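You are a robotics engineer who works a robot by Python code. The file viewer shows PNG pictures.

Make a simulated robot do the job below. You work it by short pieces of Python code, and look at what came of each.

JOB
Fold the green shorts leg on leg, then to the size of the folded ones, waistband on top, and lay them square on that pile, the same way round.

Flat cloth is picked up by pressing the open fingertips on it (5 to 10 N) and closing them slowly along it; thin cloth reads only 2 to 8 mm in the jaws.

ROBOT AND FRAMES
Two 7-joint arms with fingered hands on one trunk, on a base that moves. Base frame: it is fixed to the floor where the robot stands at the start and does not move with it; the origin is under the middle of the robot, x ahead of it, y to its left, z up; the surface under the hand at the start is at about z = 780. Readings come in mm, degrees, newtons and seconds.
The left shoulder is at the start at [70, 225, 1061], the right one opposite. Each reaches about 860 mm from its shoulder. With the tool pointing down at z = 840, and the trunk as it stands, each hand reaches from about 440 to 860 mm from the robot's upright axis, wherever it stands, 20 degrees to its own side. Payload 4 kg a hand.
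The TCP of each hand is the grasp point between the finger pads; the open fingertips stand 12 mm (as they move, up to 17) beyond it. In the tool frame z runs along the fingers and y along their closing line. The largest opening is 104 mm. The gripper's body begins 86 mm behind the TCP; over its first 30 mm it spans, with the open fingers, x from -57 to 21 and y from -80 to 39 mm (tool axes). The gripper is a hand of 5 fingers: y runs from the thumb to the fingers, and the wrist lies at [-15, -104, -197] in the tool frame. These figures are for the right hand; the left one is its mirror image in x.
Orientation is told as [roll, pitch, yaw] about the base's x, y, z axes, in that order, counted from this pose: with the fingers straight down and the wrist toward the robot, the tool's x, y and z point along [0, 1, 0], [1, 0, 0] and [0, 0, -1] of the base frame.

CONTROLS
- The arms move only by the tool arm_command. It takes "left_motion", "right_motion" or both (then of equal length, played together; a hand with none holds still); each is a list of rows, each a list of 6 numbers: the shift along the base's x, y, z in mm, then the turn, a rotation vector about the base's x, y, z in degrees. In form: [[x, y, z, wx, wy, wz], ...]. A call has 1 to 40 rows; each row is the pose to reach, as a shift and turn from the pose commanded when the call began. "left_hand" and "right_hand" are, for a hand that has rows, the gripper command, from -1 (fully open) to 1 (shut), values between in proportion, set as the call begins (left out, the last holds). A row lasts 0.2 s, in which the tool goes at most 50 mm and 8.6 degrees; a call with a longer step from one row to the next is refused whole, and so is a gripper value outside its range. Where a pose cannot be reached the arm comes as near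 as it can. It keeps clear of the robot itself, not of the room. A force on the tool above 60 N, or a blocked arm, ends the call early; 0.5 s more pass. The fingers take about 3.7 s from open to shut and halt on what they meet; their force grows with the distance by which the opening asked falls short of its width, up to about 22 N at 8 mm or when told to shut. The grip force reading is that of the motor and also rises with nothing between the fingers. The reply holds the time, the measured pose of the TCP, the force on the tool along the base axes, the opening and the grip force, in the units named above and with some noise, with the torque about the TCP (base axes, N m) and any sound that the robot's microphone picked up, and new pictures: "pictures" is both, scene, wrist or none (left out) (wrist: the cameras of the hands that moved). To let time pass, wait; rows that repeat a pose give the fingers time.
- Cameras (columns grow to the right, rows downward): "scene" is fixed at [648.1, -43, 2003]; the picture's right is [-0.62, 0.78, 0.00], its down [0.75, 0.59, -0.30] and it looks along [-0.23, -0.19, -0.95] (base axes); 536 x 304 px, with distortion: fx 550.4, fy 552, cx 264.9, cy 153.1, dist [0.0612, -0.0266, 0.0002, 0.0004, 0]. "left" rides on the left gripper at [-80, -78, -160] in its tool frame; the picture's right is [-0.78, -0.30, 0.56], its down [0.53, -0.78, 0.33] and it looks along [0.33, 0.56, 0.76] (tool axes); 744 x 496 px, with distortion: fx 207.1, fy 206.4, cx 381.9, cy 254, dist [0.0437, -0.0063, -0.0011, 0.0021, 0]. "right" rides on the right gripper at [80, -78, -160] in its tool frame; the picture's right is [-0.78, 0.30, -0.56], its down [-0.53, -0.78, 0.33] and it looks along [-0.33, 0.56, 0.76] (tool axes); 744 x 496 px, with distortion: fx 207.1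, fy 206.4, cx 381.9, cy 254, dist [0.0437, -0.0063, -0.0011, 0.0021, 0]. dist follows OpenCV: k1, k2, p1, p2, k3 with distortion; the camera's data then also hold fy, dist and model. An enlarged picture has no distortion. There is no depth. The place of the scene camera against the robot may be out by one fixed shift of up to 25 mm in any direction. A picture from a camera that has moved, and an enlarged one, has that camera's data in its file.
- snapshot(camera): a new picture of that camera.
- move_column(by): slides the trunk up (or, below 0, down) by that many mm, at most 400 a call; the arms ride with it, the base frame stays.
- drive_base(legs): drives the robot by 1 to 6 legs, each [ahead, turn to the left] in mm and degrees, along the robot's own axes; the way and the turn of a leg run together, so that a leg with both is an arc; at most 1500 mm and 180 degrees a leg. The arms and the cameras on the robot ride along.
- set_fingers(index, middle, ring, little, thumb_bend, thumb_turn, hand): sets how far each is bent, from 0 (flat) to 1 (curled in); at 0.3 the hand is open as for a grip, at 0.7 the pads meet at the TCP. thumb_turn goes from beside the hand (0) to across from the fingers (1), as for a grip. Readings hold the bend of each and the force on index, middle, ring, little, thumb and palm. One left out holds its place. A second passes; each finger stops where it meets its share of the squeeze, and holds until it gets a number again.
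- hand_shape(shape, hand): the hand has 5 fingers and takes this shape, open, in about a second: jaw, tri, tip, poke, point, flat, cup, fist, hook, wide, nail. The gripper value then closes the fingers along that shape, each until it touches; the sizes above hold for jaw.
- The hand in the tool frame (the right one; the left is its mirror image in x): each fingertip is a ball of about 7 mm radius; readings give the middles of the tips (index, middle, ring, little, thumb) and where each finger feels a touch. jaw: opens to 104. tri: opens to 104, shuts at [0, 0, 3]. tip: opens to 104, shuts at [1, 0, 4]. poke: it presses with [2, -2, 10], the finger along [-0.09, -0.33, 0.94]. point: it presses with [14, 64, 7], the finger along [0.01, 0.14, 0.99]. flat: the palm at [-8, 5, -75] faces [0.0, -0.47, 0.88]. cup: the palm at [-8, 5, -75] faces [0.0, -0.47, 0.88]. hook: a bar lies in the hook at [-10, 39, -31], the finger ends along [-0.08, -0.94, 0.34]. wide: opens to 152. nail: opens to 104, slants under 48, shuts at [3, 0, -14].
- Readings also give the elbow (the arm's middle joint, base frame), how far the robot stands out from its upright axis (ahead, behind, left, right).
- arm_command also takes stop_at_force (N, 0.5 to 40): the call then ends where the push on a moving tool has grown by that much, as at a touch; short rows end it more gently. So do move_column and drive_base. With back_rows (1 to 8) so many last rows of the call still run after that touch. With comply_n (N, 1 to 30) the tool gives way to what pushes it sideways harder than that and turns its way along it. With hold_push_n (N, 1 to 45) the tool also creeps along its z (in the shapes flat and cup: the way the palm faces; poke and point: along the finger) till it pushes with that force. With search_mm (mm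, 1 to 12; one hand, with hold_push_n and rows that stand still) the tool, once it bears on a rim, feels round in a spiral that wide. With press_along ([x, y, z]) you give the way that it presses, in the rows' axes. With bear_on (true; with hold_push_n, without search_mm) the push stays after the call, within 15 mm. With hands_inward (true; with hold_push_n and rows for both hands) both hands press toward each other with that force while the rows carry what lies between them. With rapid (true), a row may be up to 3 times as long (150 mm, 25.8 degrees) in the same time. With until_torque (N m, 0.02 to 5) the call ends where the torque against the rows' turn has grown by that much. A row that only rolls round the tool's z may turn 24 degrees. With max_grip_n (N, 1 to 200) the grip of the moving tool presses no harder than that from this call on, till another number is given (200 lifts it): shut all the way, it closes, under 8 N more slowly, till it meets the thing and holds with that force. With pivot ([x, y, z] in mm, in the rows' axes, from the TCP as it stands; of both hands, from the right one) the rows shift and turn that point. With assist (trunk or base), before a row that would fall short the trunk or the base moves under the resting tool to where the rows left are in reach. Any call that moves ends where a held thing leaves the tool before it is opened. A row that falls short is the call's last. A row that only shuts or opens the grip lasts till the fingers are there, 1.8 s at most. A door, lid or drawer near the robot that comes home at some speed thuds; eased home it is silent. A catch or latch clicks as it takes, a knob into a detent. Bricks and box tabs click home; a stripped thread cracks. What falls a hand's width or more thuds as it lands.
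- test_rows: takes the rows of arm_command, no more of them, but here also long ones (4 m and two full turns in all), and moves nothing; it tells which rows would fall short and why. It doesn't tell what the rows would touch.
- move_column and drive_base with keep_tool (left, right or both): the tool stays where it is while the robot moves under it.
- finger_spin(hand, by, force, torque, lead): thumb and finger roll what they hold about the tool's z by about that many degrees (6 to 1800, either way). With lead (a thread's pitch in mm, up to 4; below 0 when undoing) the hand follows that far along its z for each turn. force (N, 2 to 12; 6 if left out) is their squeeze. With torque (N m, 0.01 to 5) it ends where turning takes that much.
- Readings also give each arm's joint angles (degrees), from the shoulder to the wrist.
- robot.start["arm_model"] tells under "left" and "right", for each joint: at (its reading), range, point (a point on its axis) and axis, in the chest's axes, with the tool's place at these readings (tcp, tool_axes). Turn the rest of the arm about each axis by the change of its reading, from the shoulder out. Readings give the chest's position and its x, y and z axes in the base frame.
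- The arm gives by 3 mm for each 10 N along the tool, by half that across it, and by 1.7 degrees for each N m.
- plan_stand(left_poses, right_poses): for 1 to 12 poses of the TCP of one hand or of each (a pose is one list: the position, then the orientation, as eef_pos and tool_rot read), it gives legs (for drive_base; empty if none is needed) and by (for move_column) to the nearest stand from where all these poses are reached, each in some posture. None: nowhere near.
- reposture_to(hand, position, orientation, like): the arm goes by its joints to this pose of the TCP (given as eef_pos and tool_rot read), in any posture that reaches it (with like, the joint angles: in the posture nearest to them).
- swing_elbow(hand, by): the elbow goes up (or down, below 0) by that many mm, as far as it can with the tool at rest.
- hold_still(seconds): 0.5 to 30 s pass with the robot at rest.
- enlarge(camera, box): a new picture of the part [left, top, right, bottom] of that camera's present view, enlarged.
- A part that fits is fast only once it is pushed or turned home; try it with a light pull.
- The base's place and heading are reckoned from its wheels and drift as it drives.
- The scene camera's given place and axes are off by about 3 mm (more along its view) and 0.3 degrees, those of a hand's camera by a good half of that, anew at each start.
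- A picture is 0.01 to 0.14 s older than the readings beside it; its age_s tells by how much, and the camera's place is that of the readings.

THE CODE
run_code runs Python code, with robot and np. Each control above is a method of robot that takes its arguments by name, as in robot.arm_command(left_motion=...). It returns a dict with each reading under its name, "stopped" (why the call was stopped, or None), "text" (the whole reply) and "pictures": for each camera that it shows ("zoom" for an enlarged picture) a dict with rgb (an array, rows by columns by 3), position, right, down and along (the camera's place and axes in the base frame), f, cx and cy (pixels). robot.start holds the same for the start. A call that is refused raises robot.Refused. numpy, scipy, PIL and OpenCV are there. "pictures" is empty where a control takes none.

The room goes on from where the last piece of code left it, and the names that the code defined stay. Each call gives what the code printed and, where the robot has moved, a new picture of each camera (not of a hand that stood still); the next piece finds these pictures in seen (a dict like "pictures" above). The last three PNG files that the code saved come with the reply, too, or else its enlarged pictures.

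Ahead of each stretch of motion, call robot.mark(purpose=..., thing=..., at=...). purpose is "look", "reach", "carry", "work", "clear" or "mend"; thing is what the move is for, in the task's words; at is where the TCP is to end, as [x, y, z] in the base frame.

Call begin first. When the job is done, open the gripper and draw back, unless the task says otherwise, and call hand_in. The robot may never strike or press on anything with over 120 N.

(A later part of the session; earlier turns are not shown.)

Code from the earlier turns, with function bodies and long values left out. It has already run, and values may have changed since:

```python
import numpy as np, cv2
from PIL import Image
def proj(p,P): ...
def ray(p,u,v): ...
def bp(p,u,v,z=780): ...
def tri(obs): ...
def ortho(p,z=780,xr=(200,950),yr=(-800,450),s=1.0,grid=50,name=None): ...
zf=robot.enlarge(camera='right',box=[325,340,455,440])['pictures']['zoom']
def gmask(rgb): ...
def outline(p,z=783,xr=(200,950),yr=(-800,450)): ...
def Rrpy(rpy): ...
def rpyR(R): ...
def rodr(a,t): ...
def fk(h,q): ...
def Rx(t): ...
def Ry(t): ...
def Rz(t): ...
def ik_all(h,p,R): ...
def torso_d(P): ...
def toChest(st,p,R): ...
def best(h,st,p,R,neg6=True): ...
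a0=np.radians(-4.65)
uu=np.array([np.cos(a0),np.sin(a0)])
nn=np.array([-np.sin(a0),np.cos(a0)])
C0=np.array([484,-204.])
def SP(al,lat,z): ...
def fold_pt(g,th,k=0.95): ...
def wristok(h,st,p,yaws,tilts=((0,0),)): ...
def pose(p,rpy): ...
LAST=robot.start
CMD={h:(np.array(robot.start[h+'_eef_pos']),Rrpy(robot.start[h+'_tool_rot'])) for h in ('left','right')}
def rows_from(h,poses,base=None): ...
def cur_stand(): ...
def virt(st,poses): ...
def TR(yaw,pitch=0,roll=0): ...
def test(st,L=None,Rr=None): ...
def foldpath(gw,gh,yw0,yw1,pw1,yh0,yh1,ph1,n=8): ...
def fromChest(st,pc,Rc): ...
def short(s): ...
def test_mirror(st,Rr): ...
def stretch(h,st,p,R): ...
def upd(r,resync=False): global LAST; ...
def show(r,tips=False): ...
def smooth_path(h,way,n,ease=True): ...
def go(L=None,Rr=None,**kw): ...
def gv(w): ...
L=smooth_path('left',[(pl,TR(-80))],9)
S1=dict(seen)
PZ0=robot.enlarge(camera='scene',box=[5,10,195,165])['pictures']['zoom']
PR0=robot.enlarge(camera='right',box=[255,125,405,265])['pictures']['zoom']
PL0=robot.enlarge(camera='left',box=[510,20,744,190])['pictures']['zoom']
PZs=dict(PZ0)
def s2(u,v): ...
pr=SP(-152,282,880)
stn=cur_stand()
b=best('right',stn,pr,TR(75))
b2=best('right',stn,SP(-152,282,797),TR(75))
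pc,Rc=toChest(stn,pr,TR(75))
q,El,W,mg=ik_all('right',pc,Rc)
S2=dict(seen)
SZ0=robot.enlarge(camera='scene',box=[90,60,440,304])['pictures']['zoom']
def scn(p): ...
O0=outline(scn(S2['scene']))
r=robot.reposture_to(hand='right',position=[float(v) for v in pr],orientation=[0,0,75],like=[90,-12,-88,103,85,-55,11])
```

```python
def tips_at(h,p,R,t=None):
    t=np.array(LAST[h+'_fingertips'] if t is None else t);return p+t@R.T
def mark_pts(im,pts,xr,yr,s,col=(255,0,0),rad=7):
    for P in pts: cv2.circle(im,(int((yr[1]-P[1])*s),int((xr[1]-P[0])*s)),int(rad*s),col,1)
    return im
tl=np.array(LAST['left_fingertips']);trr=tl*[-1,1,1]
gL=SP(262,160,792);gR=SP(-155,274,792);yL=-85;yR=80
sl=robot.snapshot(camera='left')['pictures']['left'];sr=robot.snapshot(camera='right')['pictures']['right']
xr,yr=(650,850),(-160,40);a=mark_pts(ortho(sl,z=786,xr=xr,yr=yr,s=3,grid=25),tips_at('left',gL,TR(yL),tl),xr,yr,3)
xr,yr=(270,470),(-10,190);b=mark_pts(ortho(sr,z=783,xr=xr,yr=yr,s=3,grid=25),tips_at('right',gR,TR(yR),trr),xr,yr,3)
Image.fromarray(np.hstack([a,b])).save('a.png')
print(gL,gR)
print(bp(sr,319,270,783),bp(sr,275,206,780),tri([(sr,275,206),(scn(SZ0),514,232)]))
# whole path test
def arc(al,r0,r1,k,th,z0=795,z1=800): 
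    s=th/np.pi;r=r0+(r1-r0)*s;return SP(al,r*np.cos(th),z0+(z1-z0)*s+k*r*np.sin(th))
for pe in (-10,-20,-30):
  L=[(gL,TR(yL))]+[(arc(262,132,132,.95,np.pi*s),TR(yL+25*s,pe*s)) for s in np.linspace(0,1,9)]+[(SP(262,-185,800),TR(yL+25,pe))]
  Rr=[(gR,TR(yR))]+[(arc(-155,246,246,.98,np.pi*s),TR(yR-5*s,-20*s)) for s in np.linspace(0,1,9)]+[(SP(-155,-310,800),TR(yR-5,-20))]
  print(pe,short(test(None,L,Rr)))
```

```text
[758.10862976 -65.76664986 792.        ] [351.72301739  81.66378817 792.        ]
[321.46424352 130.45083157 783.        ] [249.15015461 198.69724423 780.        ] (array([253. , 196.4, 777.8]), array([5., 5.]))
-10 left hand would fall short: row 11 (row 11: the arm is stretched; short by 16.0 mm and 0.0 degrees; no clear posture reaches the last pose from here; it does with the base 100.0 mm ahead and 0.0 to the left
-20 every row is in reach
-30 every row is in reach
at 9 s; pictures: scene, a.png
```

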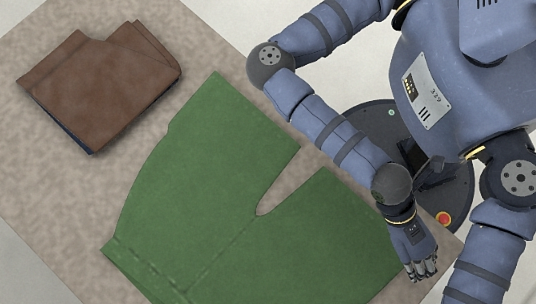

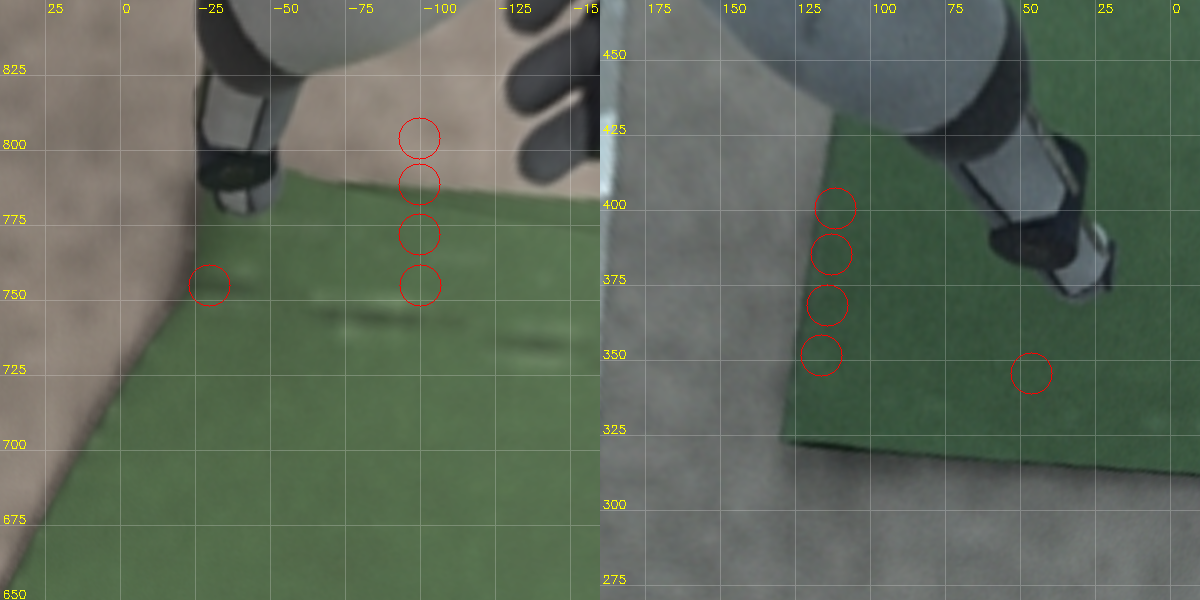

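```python
gL=np.array([759,-68,806.]);gR=np.array([356,81,803.])
RL=TR(-85,-1.5);RR=TR(80,-1.5)
robot.mark(purpose='reach',thing='green shorts, waist and hem corners of the left leg',at=[356,81,793])
r=go(L=smooth_path('left',[(gL,RL)],8),Rr=smooth_path('right',[(gR,RR)],8),right_hand=gv(56));show(r,True)
r=go(L=[CMD['left']]*7,Rr=[CMD['right']]*7,hold_push_n=7);show(r,True);print(r['text'])
```

```text
t 11.4 stopped None base [28.0, -7.4, -30.1] chest [25.5, -6.6, 1061.1]
left [759.4, -67.6, 805.9] [-0.1, -1.4, -84.9] F [-1.1, -1.7, 1.2] w 55.9 gf 0.0 ff [0.0, 0.1, 0.1, 0.0, 0.1, 0.0] q [69.1, 44.2, -59.5, 57.8, 97.8, -68.7, -50.2]
    tips [[-6.3, 33.9, 4.3], [10.6, 35.0, 4.5], [27.4, 36.6, -0.4], [42.7, 37.9, -13.0], [-0.1, -36.2, 2.5]]
right [356.5, 81.0, 802.3] [-0.1, -1.3, 80.0] F [0.0, 0.0, 0.2] w 55.5 gf 0.1 ff [0.0, 0.1, 0.0, 0.0, 0.1, 0.0] q [77.8, -9.3, -92.7, 101.3, 77.5, -53.4, 0.8]
    tips [[6.0, 35.6, 4.0], [-11.0, 34.8, 3.5], [-26.8, 35.6, 0.1], [-42.1, 38.2, -13.5], [0.3, -34.9, 2.5]]
t 13.1 stopped None base [28.0, -7.4, -30.1] chest [25.1, -6.7, 1061.1]
left [759.3, -67.9, 795.8] [0.0, -1.4, -84.8] F [1.2, -0.6, 1.8] w 55.9 gf 0.2 ff [0.0, 0.0, 0.1, 0.0, 0.0, 0.0] q [68.1, 43.9, -59.4, 57.3, 97.7, -67.8, -51.0]
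    tips [[-6.3, 33.9, 4.3], [10.6, 35.0, 4.5], [27.4, 36.6, -0.4], [42.7, 37.9, -13.0], [-0.1, -36.2, 2.5]]
right [356.0, 81.9, 793.0] [-0.1, -1.1, 80.0] F [-0.3, -0.2, 6.9] w 56.1 gf 0.0 ff [0.0, 0.0, 0.1, 0.1, 0.0, 0.1] q [77.0, -9.6, -93.7, 100.8, 76.7, -52.9, 0.6]
    tips [[6.7, 33.5, 4.9], [-11.0, 34.8, 3.5], [-26.8, 35.6, 0.1], [-42.1, 38.2, -13.5], [0.5, -35.6, 3.4]]
time: 13.1
left_eef_pos: [759.3, -67.9, 795.8]
left_tool_rot: [0.0, -1.4, -84.8]
left_force: [1.2, -0.6, 1.8]
left_mean force: [0.36, -1.3, 1.41]
left_torque: [0.14, 0.25, 0.07]
left_grip_width: 55.9
left_finger_force: 0.2
left_shape: jaw
left_bend: [0.48, 0.48, 0.48, 0.48, 0.49, 1.0]
left_finger forces: [0.0, 0.0, 0.1, 0.0, 0.0, 0.0]
left_fingertips: [[-6.3, 33.9, 4.3], [10.6, 35.0, 4.5], [27.4, 36.6, -0.4], [42.7, 37.9, -13.0], [-0.1, -36.2, 2.5]]
left_joint angles: [68.1, 43.9, -59.4, 57.3, 97.7, -67.8, -51.0]
left_elbow: [511.0, 221.0, 977.0]
right_eef_pos: [356.0, 81.9, 793.0]
right_tool_rot: [-0.1, -1.1, 80.0]
right_force: [-0.3, -0.2, 6.9]
right_mean force: [-0.02, 0.21, 3.44]
right_torque: [-0.33, 0.03, -0.02]
right_grip_width: 56.1
right_finger_force: 0.0
right_shape: jaw
right_bend: [0.49, 0.48, 0.48, 0.48, 0.48, 1.0]
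right_finger forces: [0.0, 0.0, 0.1, 0.1, 0.0, 0.1]
right_fingertips: [[6.7, 33.5, 4.9], [-11.0, 34.8, 3.5], [-26.8, 35.6, 0.1], [-42.1, 38.2, -13.5], [0.5, -35.6, 3.4]]
right_joint angles: [77.0, -9.6, -93.7, 100.8, 76.7, -52.9, 0.6]
right_elbow: [281.0, -330.0, 987.0]
left joints allow a turn about the tool's z of: [30.0, -170.0]
right joints allow a turn about the tool's z of: [60.0, -50.0]
trunk travel left (down, up): [-556.0, 384.0]
robot x, y, heading: [28.0, -7.4, -30.1]
stands out: [730.0, 270.0, 520.0, 310.0]
chest position: [25.1, -6.7, 1061.1]
chest axes: [[0.8645, -0.5026, 0.0001], [0.5026, 0.8645, 0.0001], [-0.0002, 0.0, 1.0]]
at 13 s; pictures: scene, right, left
```

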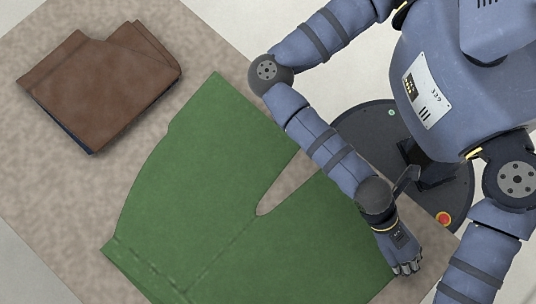

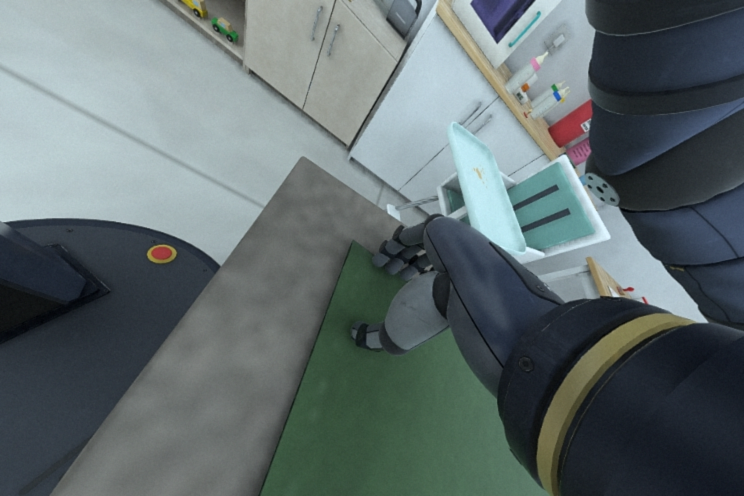

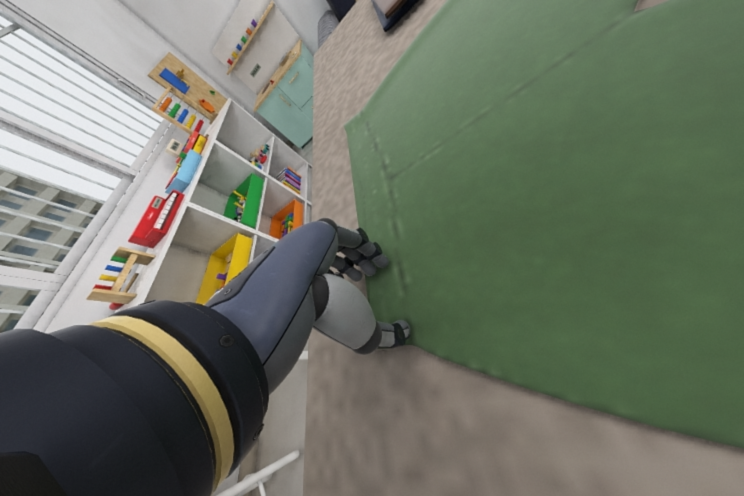

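```python
r=go(L=[CMD['left']]*5,hold_push_n=8);show(r,True);print(r['left_mean force'])
def zz(name='a.png',bl=(320,200,470,370),br=(300,210,450,380)):
    a=robot.enlarge(camera='left',box=list(bl))['pictures']['zoom'];b=robot.enlarge(camera='right',box=list(br))['pictures']['zoom']
    Image.fromarray(np.hstack([a['rgb'],b['rgb']])).save(name);return a,b
_=zz()
```

```text
t 14.3 stopped None base [28.0, -7.4, -30.1] chest [24.4, -6.7, 1061.1]
left [759.2, -68.3, 794.2] [0.1, -1.3, -84.8] F [0.9, 0.0, 7.4] w 56.0 gf 0.0 ff [0.0, 0.0, 0.0, 0.0, 0.0, 0.0] q [67.9, 43.7, -59.3, 57.1, 97.5, -67.6, -51.1]
    tips [[-6.3, 33.9, 4.3], [10.6, 35.0, 4.5], [27.4, 36.6, -0.4], [42.7, 37.9, -13.0], [-0.1, -36.2, 2.5]]
right [355.8, 81.7, 792.8] [-0.2, -1.1, 80.1] F [0.5, -0.7, 6.3] w 55.7 gf 0.1 ff [0.1, 0.0, 0.1, 0.0, 0.1, 0.1] q [77.0, -9.5, -93.7, 100.7, 76.7, -52.9, 0.4]
    tips [[6.7, 33.5, 4.9], [-11.0, 34.8, 3.5], [-26.8, 35.6, 0.1], [-42.1, 38.2, -13.5], [0.5, -35.6, 3.4]]
[1.11, -0.28, 5.22]
at 14 s; pictures: scene, a.png
```

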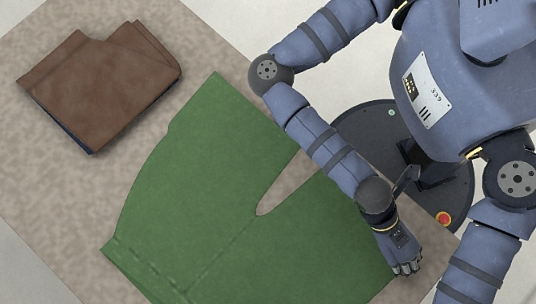

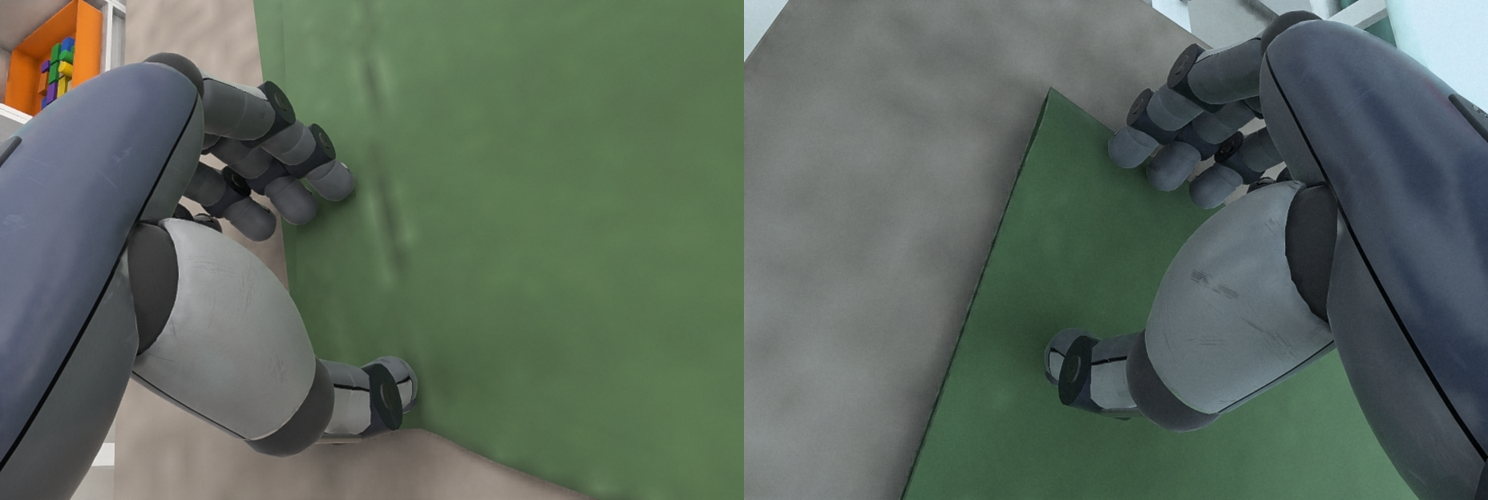

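```python
robot.mark(purpose='work',thing='green shorts, pinch the left leg at waist and hem',at=[352,60,793])
dL=np.array([0.087,-0.996,0]);dR=np.array([-0.174,-0.985,0])
ss=[min(22,2.5*(i+1)) for i in range(13)]
pL,RL_=CMD['left'];pR,RR_=CMD['right']
r=go(L=[(pL+dL*s,RL_) for s in ss],Rr=[(pR+dR*s,RR_) for s in ss],left_hand=1,right_hand=1,hold_push_n=7);show(r,True)
_=zz()
```

```text
t 17.4 stopped None base [28.0, -7.4, -30.1] chest [24.1, -6.8, 1061.1]
left [760.0, -91.0, 794.4] [-0.1, -1.4, -84.8] F [-1.0, -2.8, 5.3] w 0.0 gf 22.8 ff [0.1, 0.0, 0.1, 0.1, 0.0, 0.1] q [69.0, 40.4, -59.6, 54.4, 96.5, -67.4, -50.5]
    tips [[-5.2, -2.2, 2.8], [10.5, -1.2, 3.0], [27.0, -0.7, 1.1], [41.5, 1.7, -11.9], [-2.2, -18.9, 2.8]]
right [351.9, 59.5, 794.0] [-0.3, -1.4, 80.0] F [-1.3, -0.6, 5.5] w 0.0 gf 21.9 ff [0.0, 0.0, 0.0, 0.0, 0.0, 0.1] q [77.0, -5.5, -93.4, 104.2, 77.0, -52.8, -0.4]
    tips [[5.6, 2.2, 4.0], [-10.9, 2.5, 4.4], [-28.4, 0.2, 0.0], [-41.9, 1.8, -11.9], [-1.3, -13.0, 3.7]]
at 17 s; pictures: scene, right, left, a.png
```

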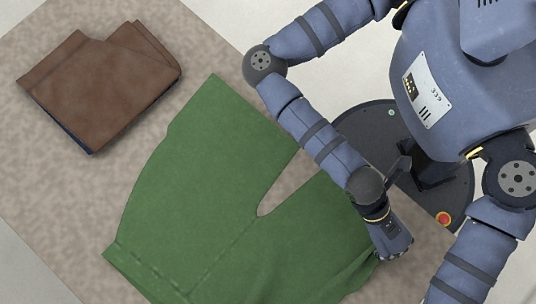

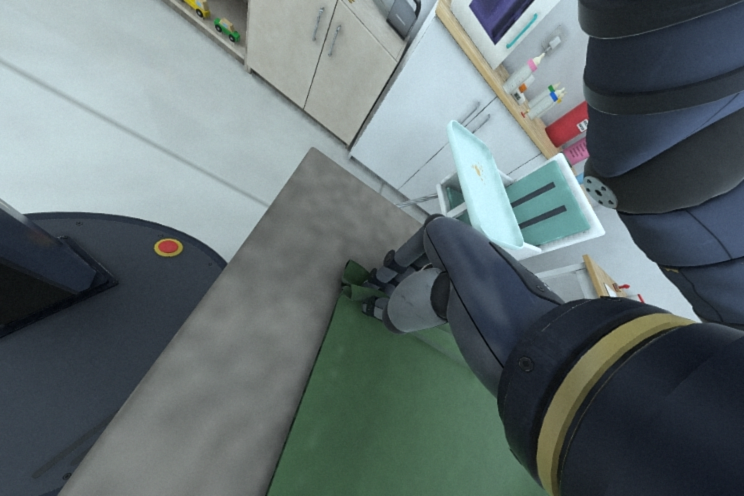

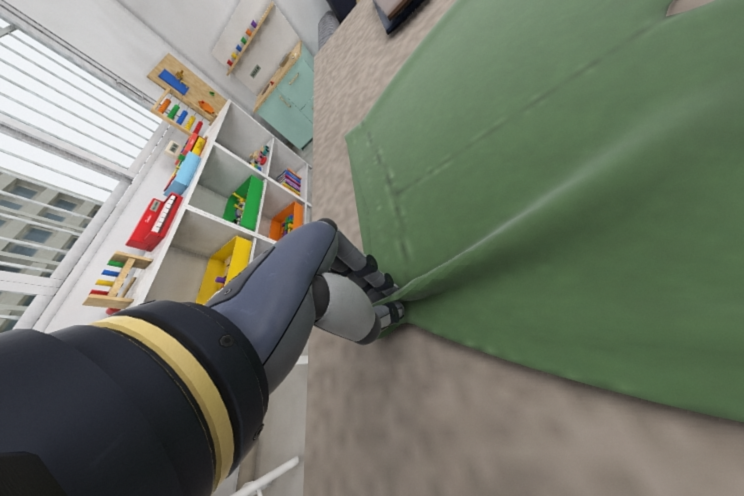

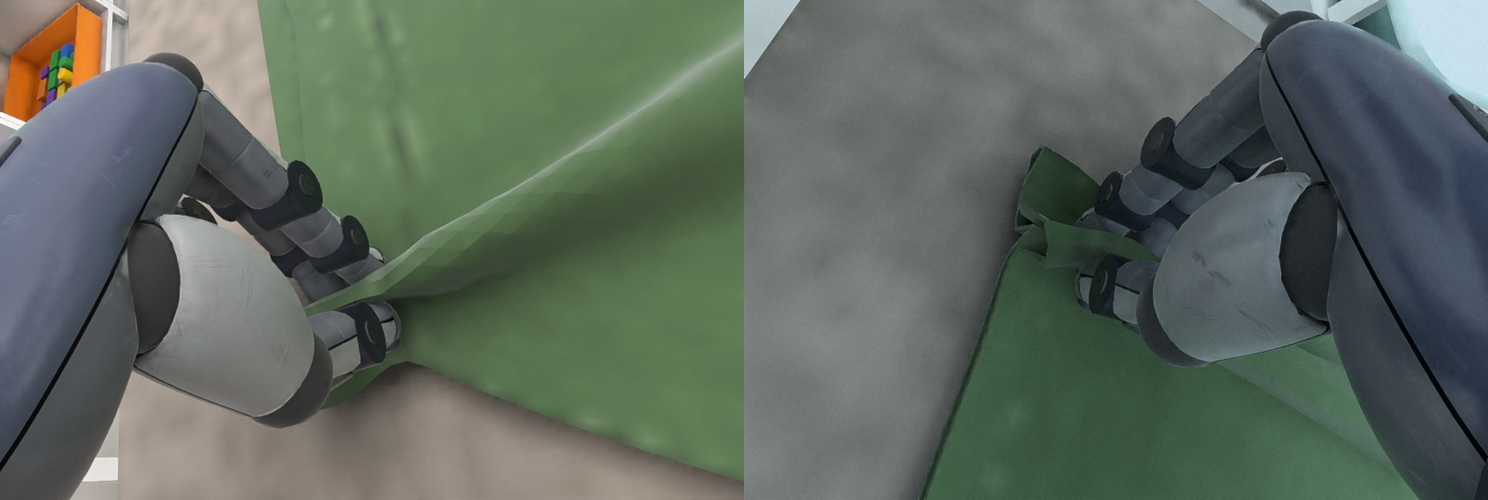

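```python
O1=outline(scn(seen['scene']));print(O1.tolist())
robot.mark(purpose='work',thing='green shorts, fold the left leg on the right leg',at=[float(v) for v in SP(-155,-246,800)])
def toS(p): d=np.array(p[:2])-C0;return float(d@uu),float(d@nn)
pL,RL_=CMD['left'];pR,RR_=CMD['right'];print(toS(pL),toS(pR))
aL,rL=toS(pL);aR,rR=toS(pR)
N=26;thE=np.radians(160)
L=[];Rr=[]
for i in range(1,N+1):
    t=i/N;t=0.3*t+0.7*(3*t*t-2*t**3);th=thE*t;s=th/np.pi
    rl=rL+(138-rL)*s;rr_=rR+(244-rR)*s
    L.append((SP(aL,rl*np.cos(th),794.4+6*s+0.93*rl*np.sin(th)),TR(-85+15*s,-1.4-20*s)))
    Rr.append((SP(aR,rr_*np.cos(th),794+6*s+0.95*rr_*np.sin(th)),TR(80,-1.4+6*s)))
print(short(test(None,L+[(SP(aL,-190,803),TR(-70,-25))],Rr+[(SP(aR,-320,800),TR(80,5))])))
print(max(np.linalg.norm(np.diff([p for p,_ in Rr],axis=0),axis=1)))
```

```text
[[528, 51], [506, 52], [475, 69], [403, 70], [401, 53], [429, 55], [428, 50], [455, 46], [458, 42], [382, 47], [381, 40], [387, 36], [377, 34], [346, -10], [341, -38], [319, -78], [320, -105], [311, -148], [466, -181], [488, -198], [479, -209], [458, -216], [311, -222], [297, -226], [280, -473], [282, -502], [448, -497], [477, -482], [493, -484], [548, -477], [615, -459], [705, -422], [721, -411], [764, -411], [772, -257]]
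(265.93078090460233, 135.00303614166762) (-153.0268093819876, 251.92351142830802)
every row is in reach
35.925233358301206
at 18 s; pictures: scene
```

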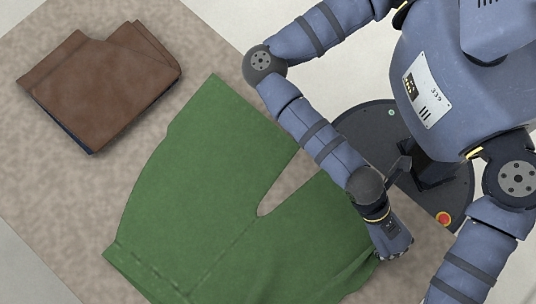

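```python
def setframe(c,a):
    global C0,a0,uu,nn
    C0=np.array(c,float);a0=np.radians(a);uu=np.array([np.cos(a0),np.sin(a0)]);nn=np.array([-np.sin(a0),np.cos(a0)])
setframe((489,-198.5),-3.45)
aL,rL=toS(pL);aR,rR=toS(pR);print(aL,rL,aR,rR)
L=[];Rr=[]
for i in range(1,N+1):
    t=i/N;t=0.3*t+0.7*(3*t*t-2*t**3);th=thE*t;s=th/np.pi
    rl=rL+(136-rL)*s;rr_=rR+(244-rR)*s
    L.append((SP(aL,rl*np.cos(th),794.4+6*s+0.93*rl*np.sin(th)),TR(-85+15*s,-1.4-20*s)))
    Rr.append((SP(aR,rr_*np.cos(th),794+6*s+0.95*rr_*np.sin(th)),TR(80,-1.4+6*s)))
r=go(L=L,Rr=Rr);show(r,True)
z=robot.enlarge(camera='scene',box=[80,40,380,304])['pictures']['zoom']
Image.fromarray(cv2.resize(z['rgb'],None,fx=2,fy=2,interpolation=cv2.INTER_CUBIC)).save('b.png')
```

```text
264.0397858290182 123.61327396103637 -152.37732244826853 249.2820924244187
t 23.3 stopped None base [28.0, -7.4, -30.1] chest [25.5, -7.0, 1060.0]
left [746.0, -340.0, 838.0] [0.2, -19.3, -71.7] F [-1.7, -2.0, 0.7] w 0.0 gf 22.2 ff [0.1, 0.1, 0.1, 0.1, 0.1, 0.1] q [73.3, 14.8, -59.8, 42.0, 84.7, -42.2, -30.1]
    tips [[-7.4, 0.0, 3.1], [11.8, -0.8, 2.3], [27.0, -0.7, 1.1], [41.5, 1.7, -11.9], [-1.9, -16.7, 2.6]]
right [324.0, -419.4, 874.7] [0.1, 3.9, 80.2] F [1.8, 2.2, -0.9] w 0.0 gf 21.4 ff [0.0, 0.1, 0.0, 0.1, 0.1, 0.0] q [76.1, 53.6, -67.8, 99.1, 113.7, -88.1, -64.4]
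    tips [[5.6, 2.2, 4.0], [-10.9, 2.5, 4.4], [-27.6, 0.3, 0.6], [-41.9, 1.8, -11.9], [-1.9, -12.6, 4.1]]
at 23 s; pictures: scene, right, left, b.png
```

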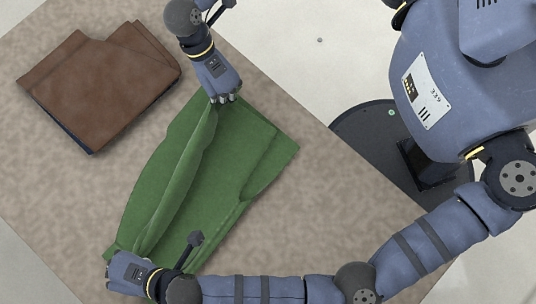

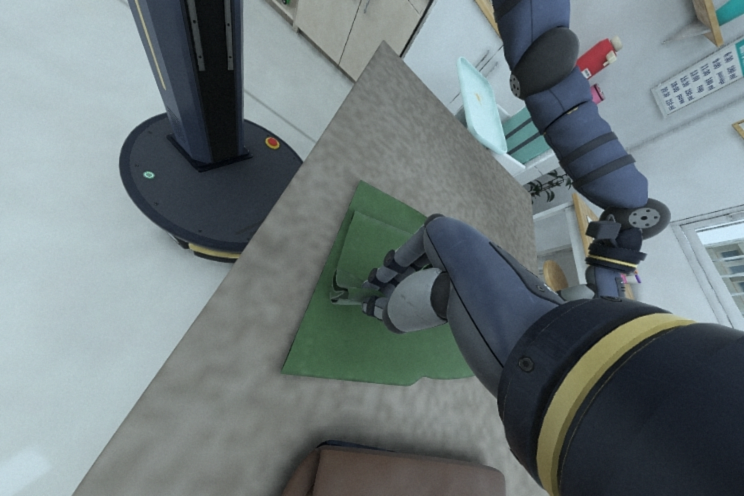

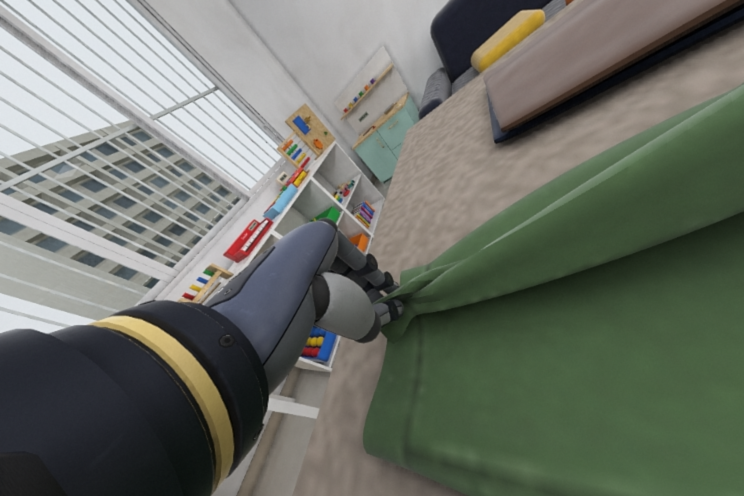

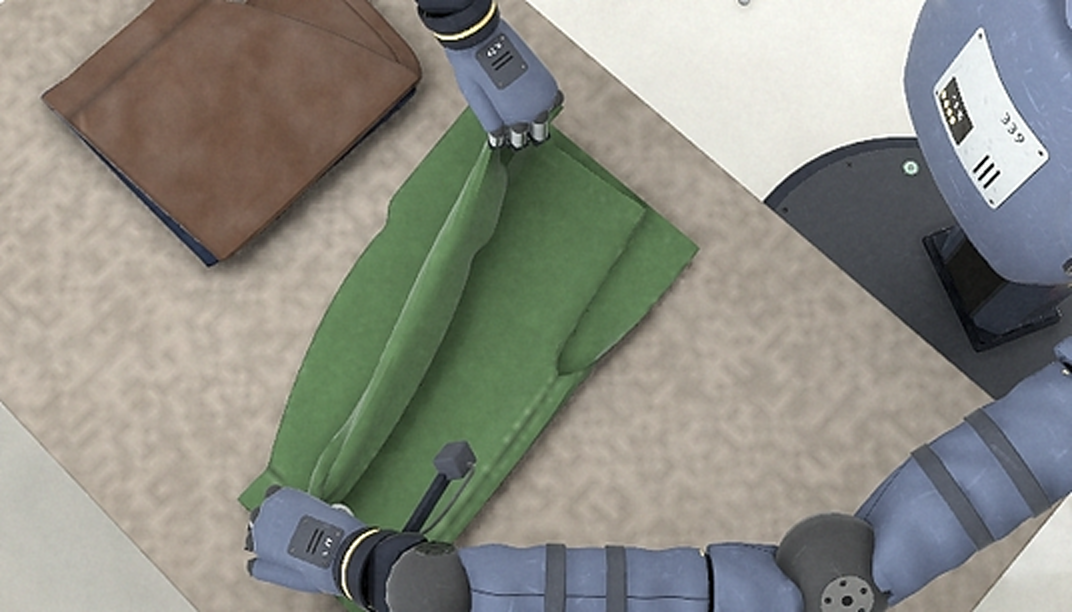

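```python
z=robot.enlarge(camera='scene',box=[95,55,325,304])['pictures']['zoom']
z2=robot.enlarge(camera='scene',box=[200,85,315,225])['pictures']['zoom']
a=ortho(scn(z),z=786,xr=(250,820),yr=(-540,-140),s=1.5)
b=ortho(scn(z2),z=786,xr=(270,555),yr=(-380,-180),s=3,grid=25)
Image.fromarray(np.hstack([a,b])).save('a.png')
z3=robot.enlarge(camera='right',box=[300,170,440,320])['pictures']['zoom'];Image.fromarray(z3['rgb']).save('b.png')
z4=robot.enlarge(camera='left',box=[340,200,640,496])['pictures']['zoom'];Image.fromarray(z4['rgb']).save('c.png')
```

```text
at 24 s; pictures: a.png, b.png, c.png
```

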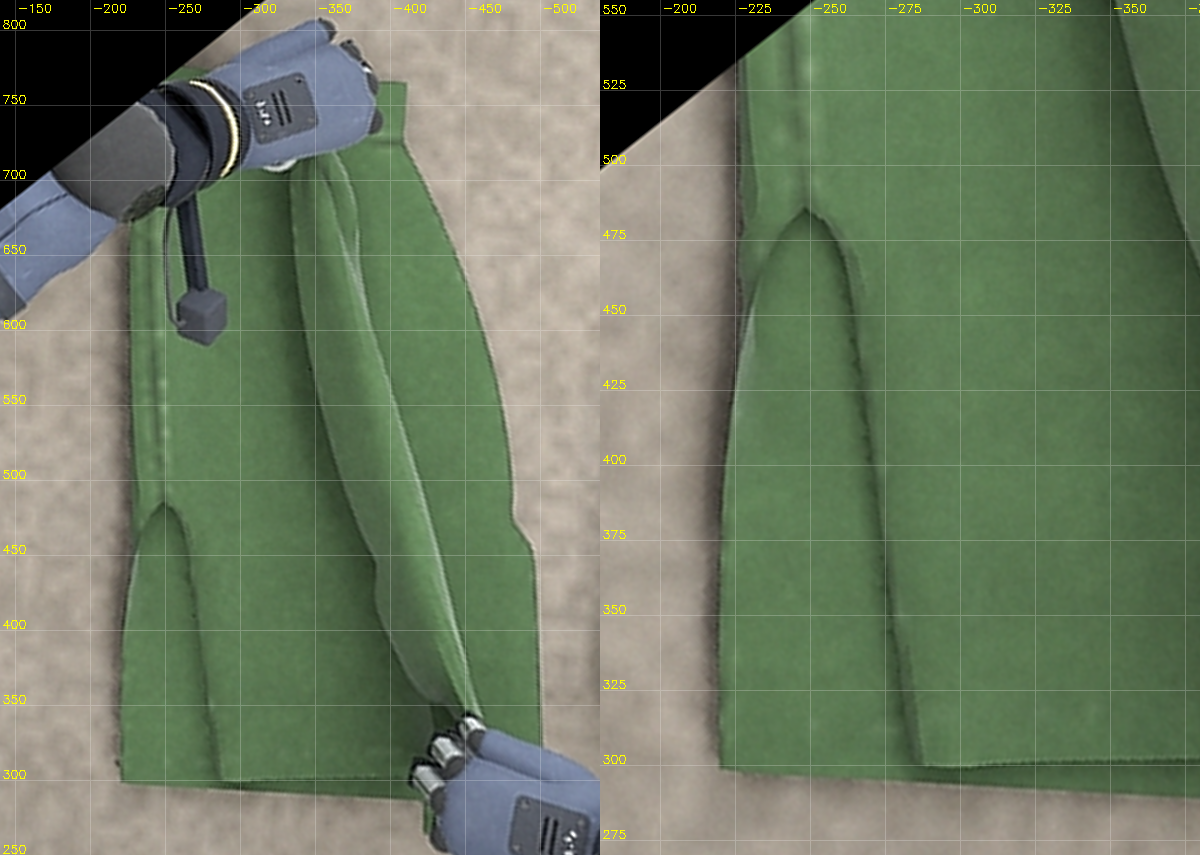

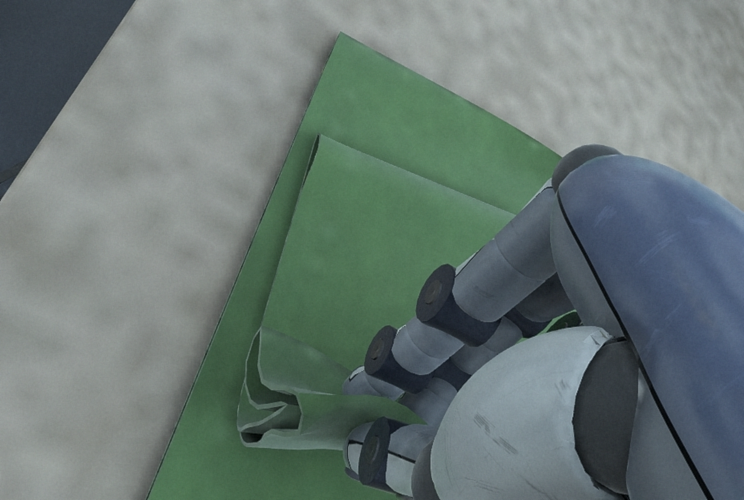

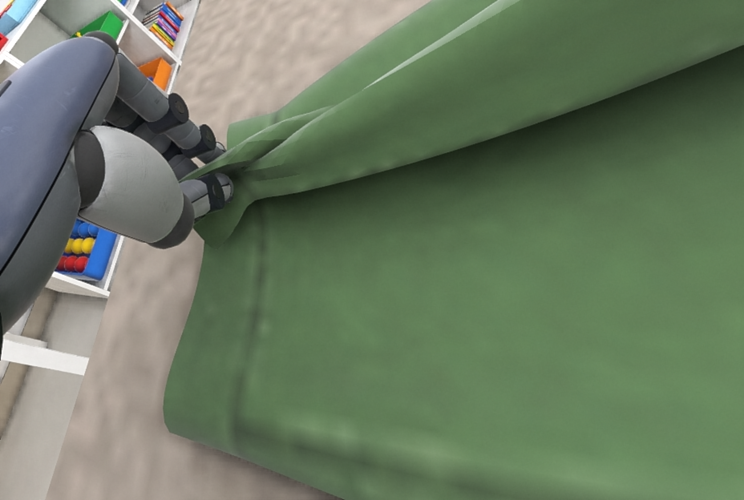

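```python
print('fold corner at waist',bp(z4,165,425,790),'seam end',bp(z4,238,452,792))
from scipy.interpolate import PchipInterpolator as PC
def tpath(ts,vals,n):
    return PC(ts,np.array(vals,float))(np.arange(1,n+1)*ts[-1]/n)
pLc,pRc=CMD['left'][0],CMD['right'][0]
print(toS(pLc),pLc[2]-794,toS(pRc),pRc[2]-794)
ts=[0,8,11.5,14.5,23];n=23
VL=tpath(ts,[[toS(pLc)[1],pLc[2]-794,-71.7,-19.2],[-45,123,-78,-12],[-2,126,-80,-10],[-25,106,-78,-10],[-98,33,-73,-16]],n)
VR=tpath(ts,[[toS(pRc)[1],pRc[2]-794,80,3.9],[-62,245,80,2],[-6,246,80,0],[-45,206,80,0],[-190,60,80,3]],n)
L=[(SP(aL,v[0],794+v[1]),TR(v[2],v[3])) for v in VL];Rr=[(SP(aR,v[0],794+v[1]),TR(v[2],v[3])) for v in VR]
print(np.round(np.c_[VL[:,:2],VR[:,:2]]))
print(short(test(None,L,Rr)))
robot.mark(purpose='mend',thing='green shorts, lay the left leg evenly on the right leg',at=[float(v) for v in Rr[-1][0]])
r=go(L=L,Rr=Rr);show(r)
def look(name='a.png'):
    z=robot.enlarge(camera='scene',box=[95,55,325,304])['pictures']['zoom']
    z2=robot.enlarge(camera='scene',box=[200,85,315,225])['pictures']['zoom']
    a=ortho(scn(z),z=786,xr=(250,820),yr=(-540,-140),s=1.5)
    b=ortho(scn(z2),z=786,xr=(270,555),yr=(-380,-180),s=3,grid=25)
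    Image.fromarray(np.hstack([a,b])).save(name);return z,z2
_=look()
```

```text
fold corner at waist [ 787.50756875 -232.24960044  790.        ] seam end [ 743.97554758 -230.54860594  792.        ]
(264.0397858290181, -126.50489475416013) 48.55426838026176 (-152.3773224482686, -229.83650427993223) 84.8042973237408
[[-118.   63. -206.  117.]
 [-108.   77. -183.  148.]
 [ -98.   89. -161.  175.]
 [ -88.  100. -139.  198.]
 [ -78.  108. -119.  217.]
 [ -67.  115.  -99.  232.]
 [ -56.  120.  -80.  241.]
 [ -45.  123.  -62.  245.]
 [ -31.  124.  -42.  245.]
 [ -15.  125.  -21.  246.]
 [  -4.  126.   -8.  246.]
 [  -3.  125.   -8.  244.]
 [ -10.  119.  -20.  232.]
 [ -21.  110.  -37.  214.]
 [ -29.  102.  -52.  199.]
 [ -37.   95.  -67.  183.]
 [ -45.   87.  -83.  168.]
 [ -54.   79.  -99.  151.]
 [ -62.   70. -116.  134.]
 [ -71.   61. -133.  117.]
 [ -80.   52. -151.   99.]
 [ -89.   43. -170.   80.]
 [ -98.   33. -190.   60.]]
every row is in reach
t 28.9 stopped None base [28.0, -7.4, -30.1] chest [25.3, -6.5, 1060.1]
left [747.9, -311.3, 823.1] [0.2, -16.3, -73.2] F [-1.8, -1.4, 1.1] w 0.0 gf 21.9 ff [0.0, 0.0, 0.0, 0.0, 0.0, 0.1] q [72.3, 17.7, -59.9, 43.8, 85.9, -45.5, -32.2]
right [325.8, -378.8, 850.6] [0.0, 2.9, 80.1] F [0.3, 1.5, -0.7] w 0.0 gf 22.4 ff [0.0, 0.1, 0.0, 0.1, 0.0, 0.0] q [73.6, 52.3, -69.7, 104.3, 111.5, -82.1, -60.3]
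at 29 s; pictures: scene, right, left, a.png
```

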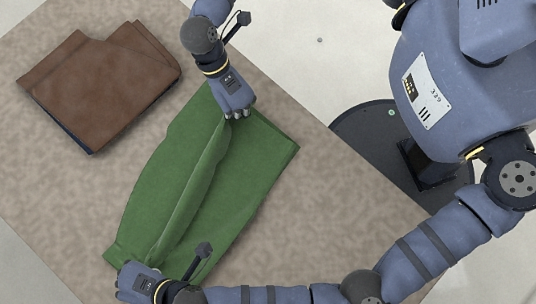

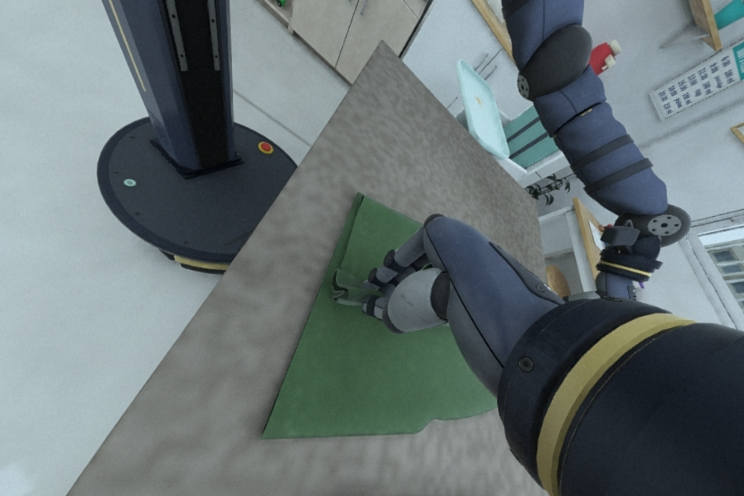

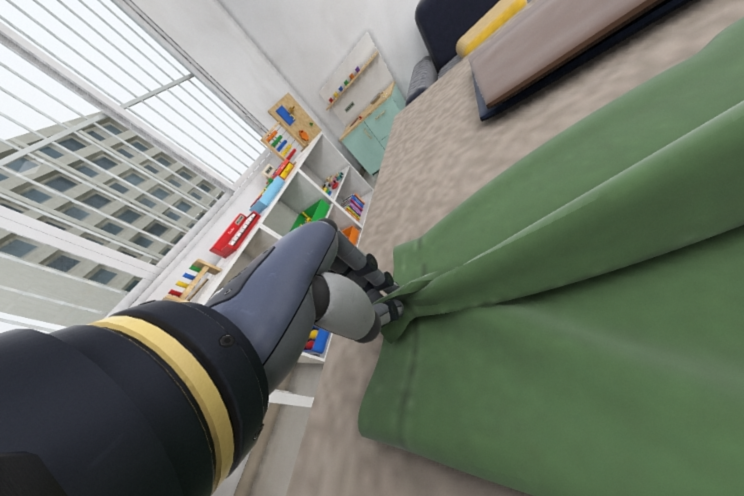

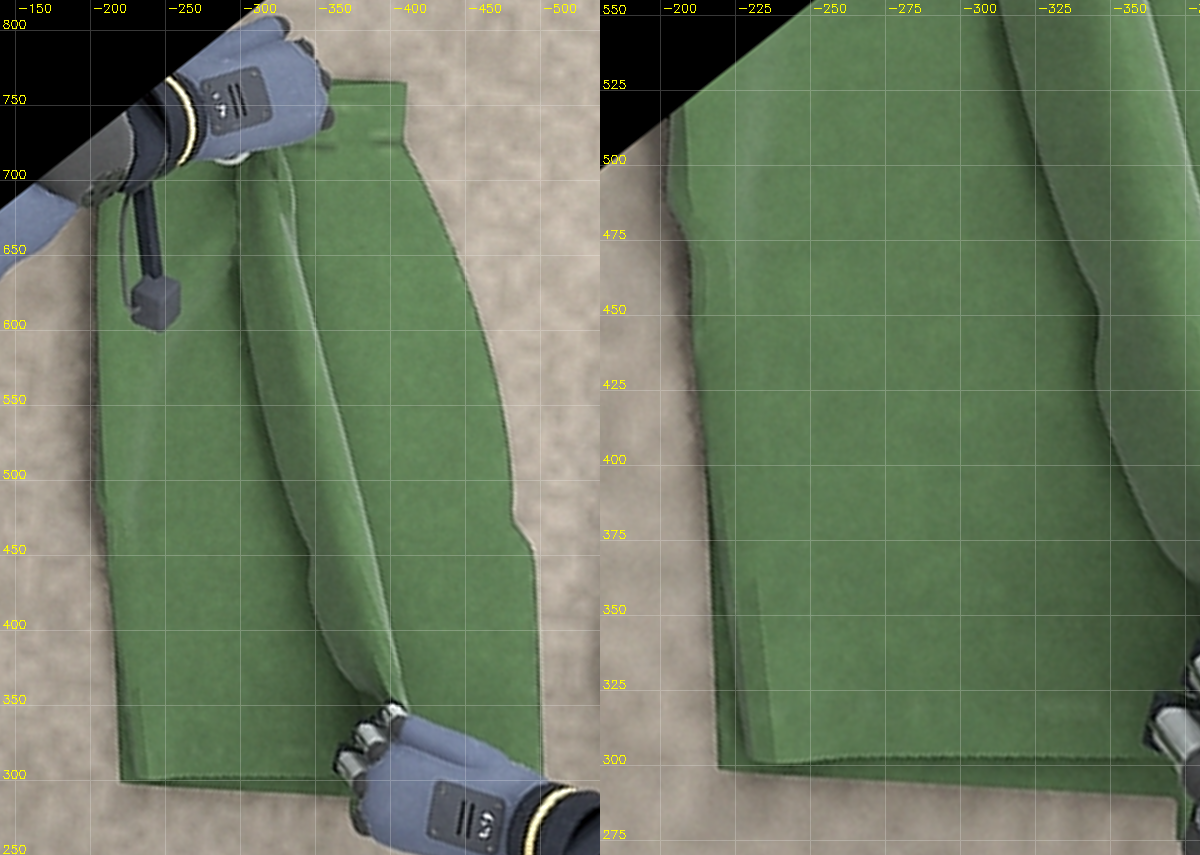

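```python
print('fold corner at waist',bp(seen['left'],361,432,790))
robot.mark(purpose='work',thing='green shorts, lay the left leg on the right leg',at=[float(v) for v in SP(aR-3,-241,800)])
L=smooth_path('left',[(SP(aL,-124,804),TR(-75,-15))],5);Rr=smooth_path('right',[(SP(aR-3,-241,800),TR(82,3))],5)
print(short(test(None,L+[(SP(aL,-142,826),TR(-72,-15))],Rr)))
r=go(L=L,Rr=Rr);show(r)
robot.mark(purpose='clear',thing='green shorts',at=[float(v) for v in SP(aR-3,-259,815)])
n=16
L=[(SP(aL,-124-18*i/n,804+24*i/n),TR(-75+3*i/n,-15)) for i in range(1,n+1)]
Rr=[(SP(aR-3,-241-18*i/n,800+15*i/n),TR(82,3)) for i in range(1,n+1)]
r=go(L=L,Rr=Rr,left_hand=gv(90),right_hand=gv(90));show(r,True)
_=look()
```

```text
fold corner at waist [ 787.51283909 -212.73229403  790.        ]
Traceback (most recent call last):
  File "code27", line 5, in <module>
    print(short(test(None,L+[(SP(aL,-142,826),TR(-72,-15))],Rr)))
                ~~~~^^^^^^^^^^^^^^^^^^^^^^^^^^^^^^^^^^^^^^^^^^^
  File "code10", line 20, in test
    t=robot.test_rows(**kw)
Refused: give rows for one hand, or as many for the one as for the other
at 29 s; pictures: none, as the robot has not moved
```

```python
print(short(test(None,L+[(SP(aL,-142,826),TR(-72,-15))])))
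r=go(L=L,Rr=Rr);show(r)
robot.mark(purpose='clear',thing='green shorts',at=[float(v) for v in SP(aR-3,-259,815)])
n=16
L=[(SP(aL,-124-18*i/n,804+24*i/n),TR(-75+3*i/n,-15)) for i in range(1,n+1)]
Rr=[(SP(aR-3,-241-18*i/n,800+15*i/n),TR(82,3)) for i in range(1,n+1)]
r=go(L=L,Rr=Rr,left_hand=gv(90),right_hand=gv(90));show(r,True)
_=look()
```

```text
every row is in reach
t 30.6 stopped None base [28.0, -7.4, -30.1] chest [24.5, -5.7, 1060.2]
left [745.0, -337.1, 804.3] [0.0, -15.2, -75.1] F [-3.0, -1.1, 6.5] w 0.0 gf 21.9 ff [0.0, 0.0, 0.1, 0.0, 0.1, 0.1] q [74.0, 8.9, -57.4, 28.8, 89.2, -46.3, -43.2]
right [320.6, -427.5, 798.6] [-0.1, 2.7, 81.9] F [3.5, 2.9, 4.5] w 0.0 gf 21.9 ff [0.0, 0.0, 0.1, 0.1, 0.0, 0.0] q [67.9, 54.1, -70.2, 96.3, 110.3, -82.6, -73.7]
t 34.1 stopped None base [28.0, -7.4, -30.1] chest [25.3, -6.9, 1060.1]
left [745.3, -355.4, 824.0] [0.1, -14.8, -72.1] F [-0.5, -1.0, -1.2] w 94.3 gf 0.0 ff [0.0, 0.0, 0.0, 0.0, 0.0, 0.1] q [76.6, 6.7, -58.9, 27.5, 85.8, -45.4, -36.6]
    tips [[-6.2, 49.0, 5.8], [10.2, 51.9, 3.8], [27.6, 53.7, -0.2], [42.1, 49.8, -15.5], [0.0, -53.1, 3.4]]
right [318.8, -448.2, 810.9] [0.2, 3.1, 81.8] F [-0.6, 0.3, 0.9] w 90.6 gf 0.1 ff [0.0, 0.0, 0.0, 0.0, 0.0, 0.0] q [69.2, 54.7, -69.1, 93.9, 111.3, -85.8, -75.4]
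    tips [[5.5, 52.8, 4.2], [-10.8, 51.8, 4.0], [-27.6, 52.4, -0.9], [-43.3, 53.0, -17.1], [-0.1, -53.6, 3.9]]
at 34 s; pictures: scene, right, left, a.png
```

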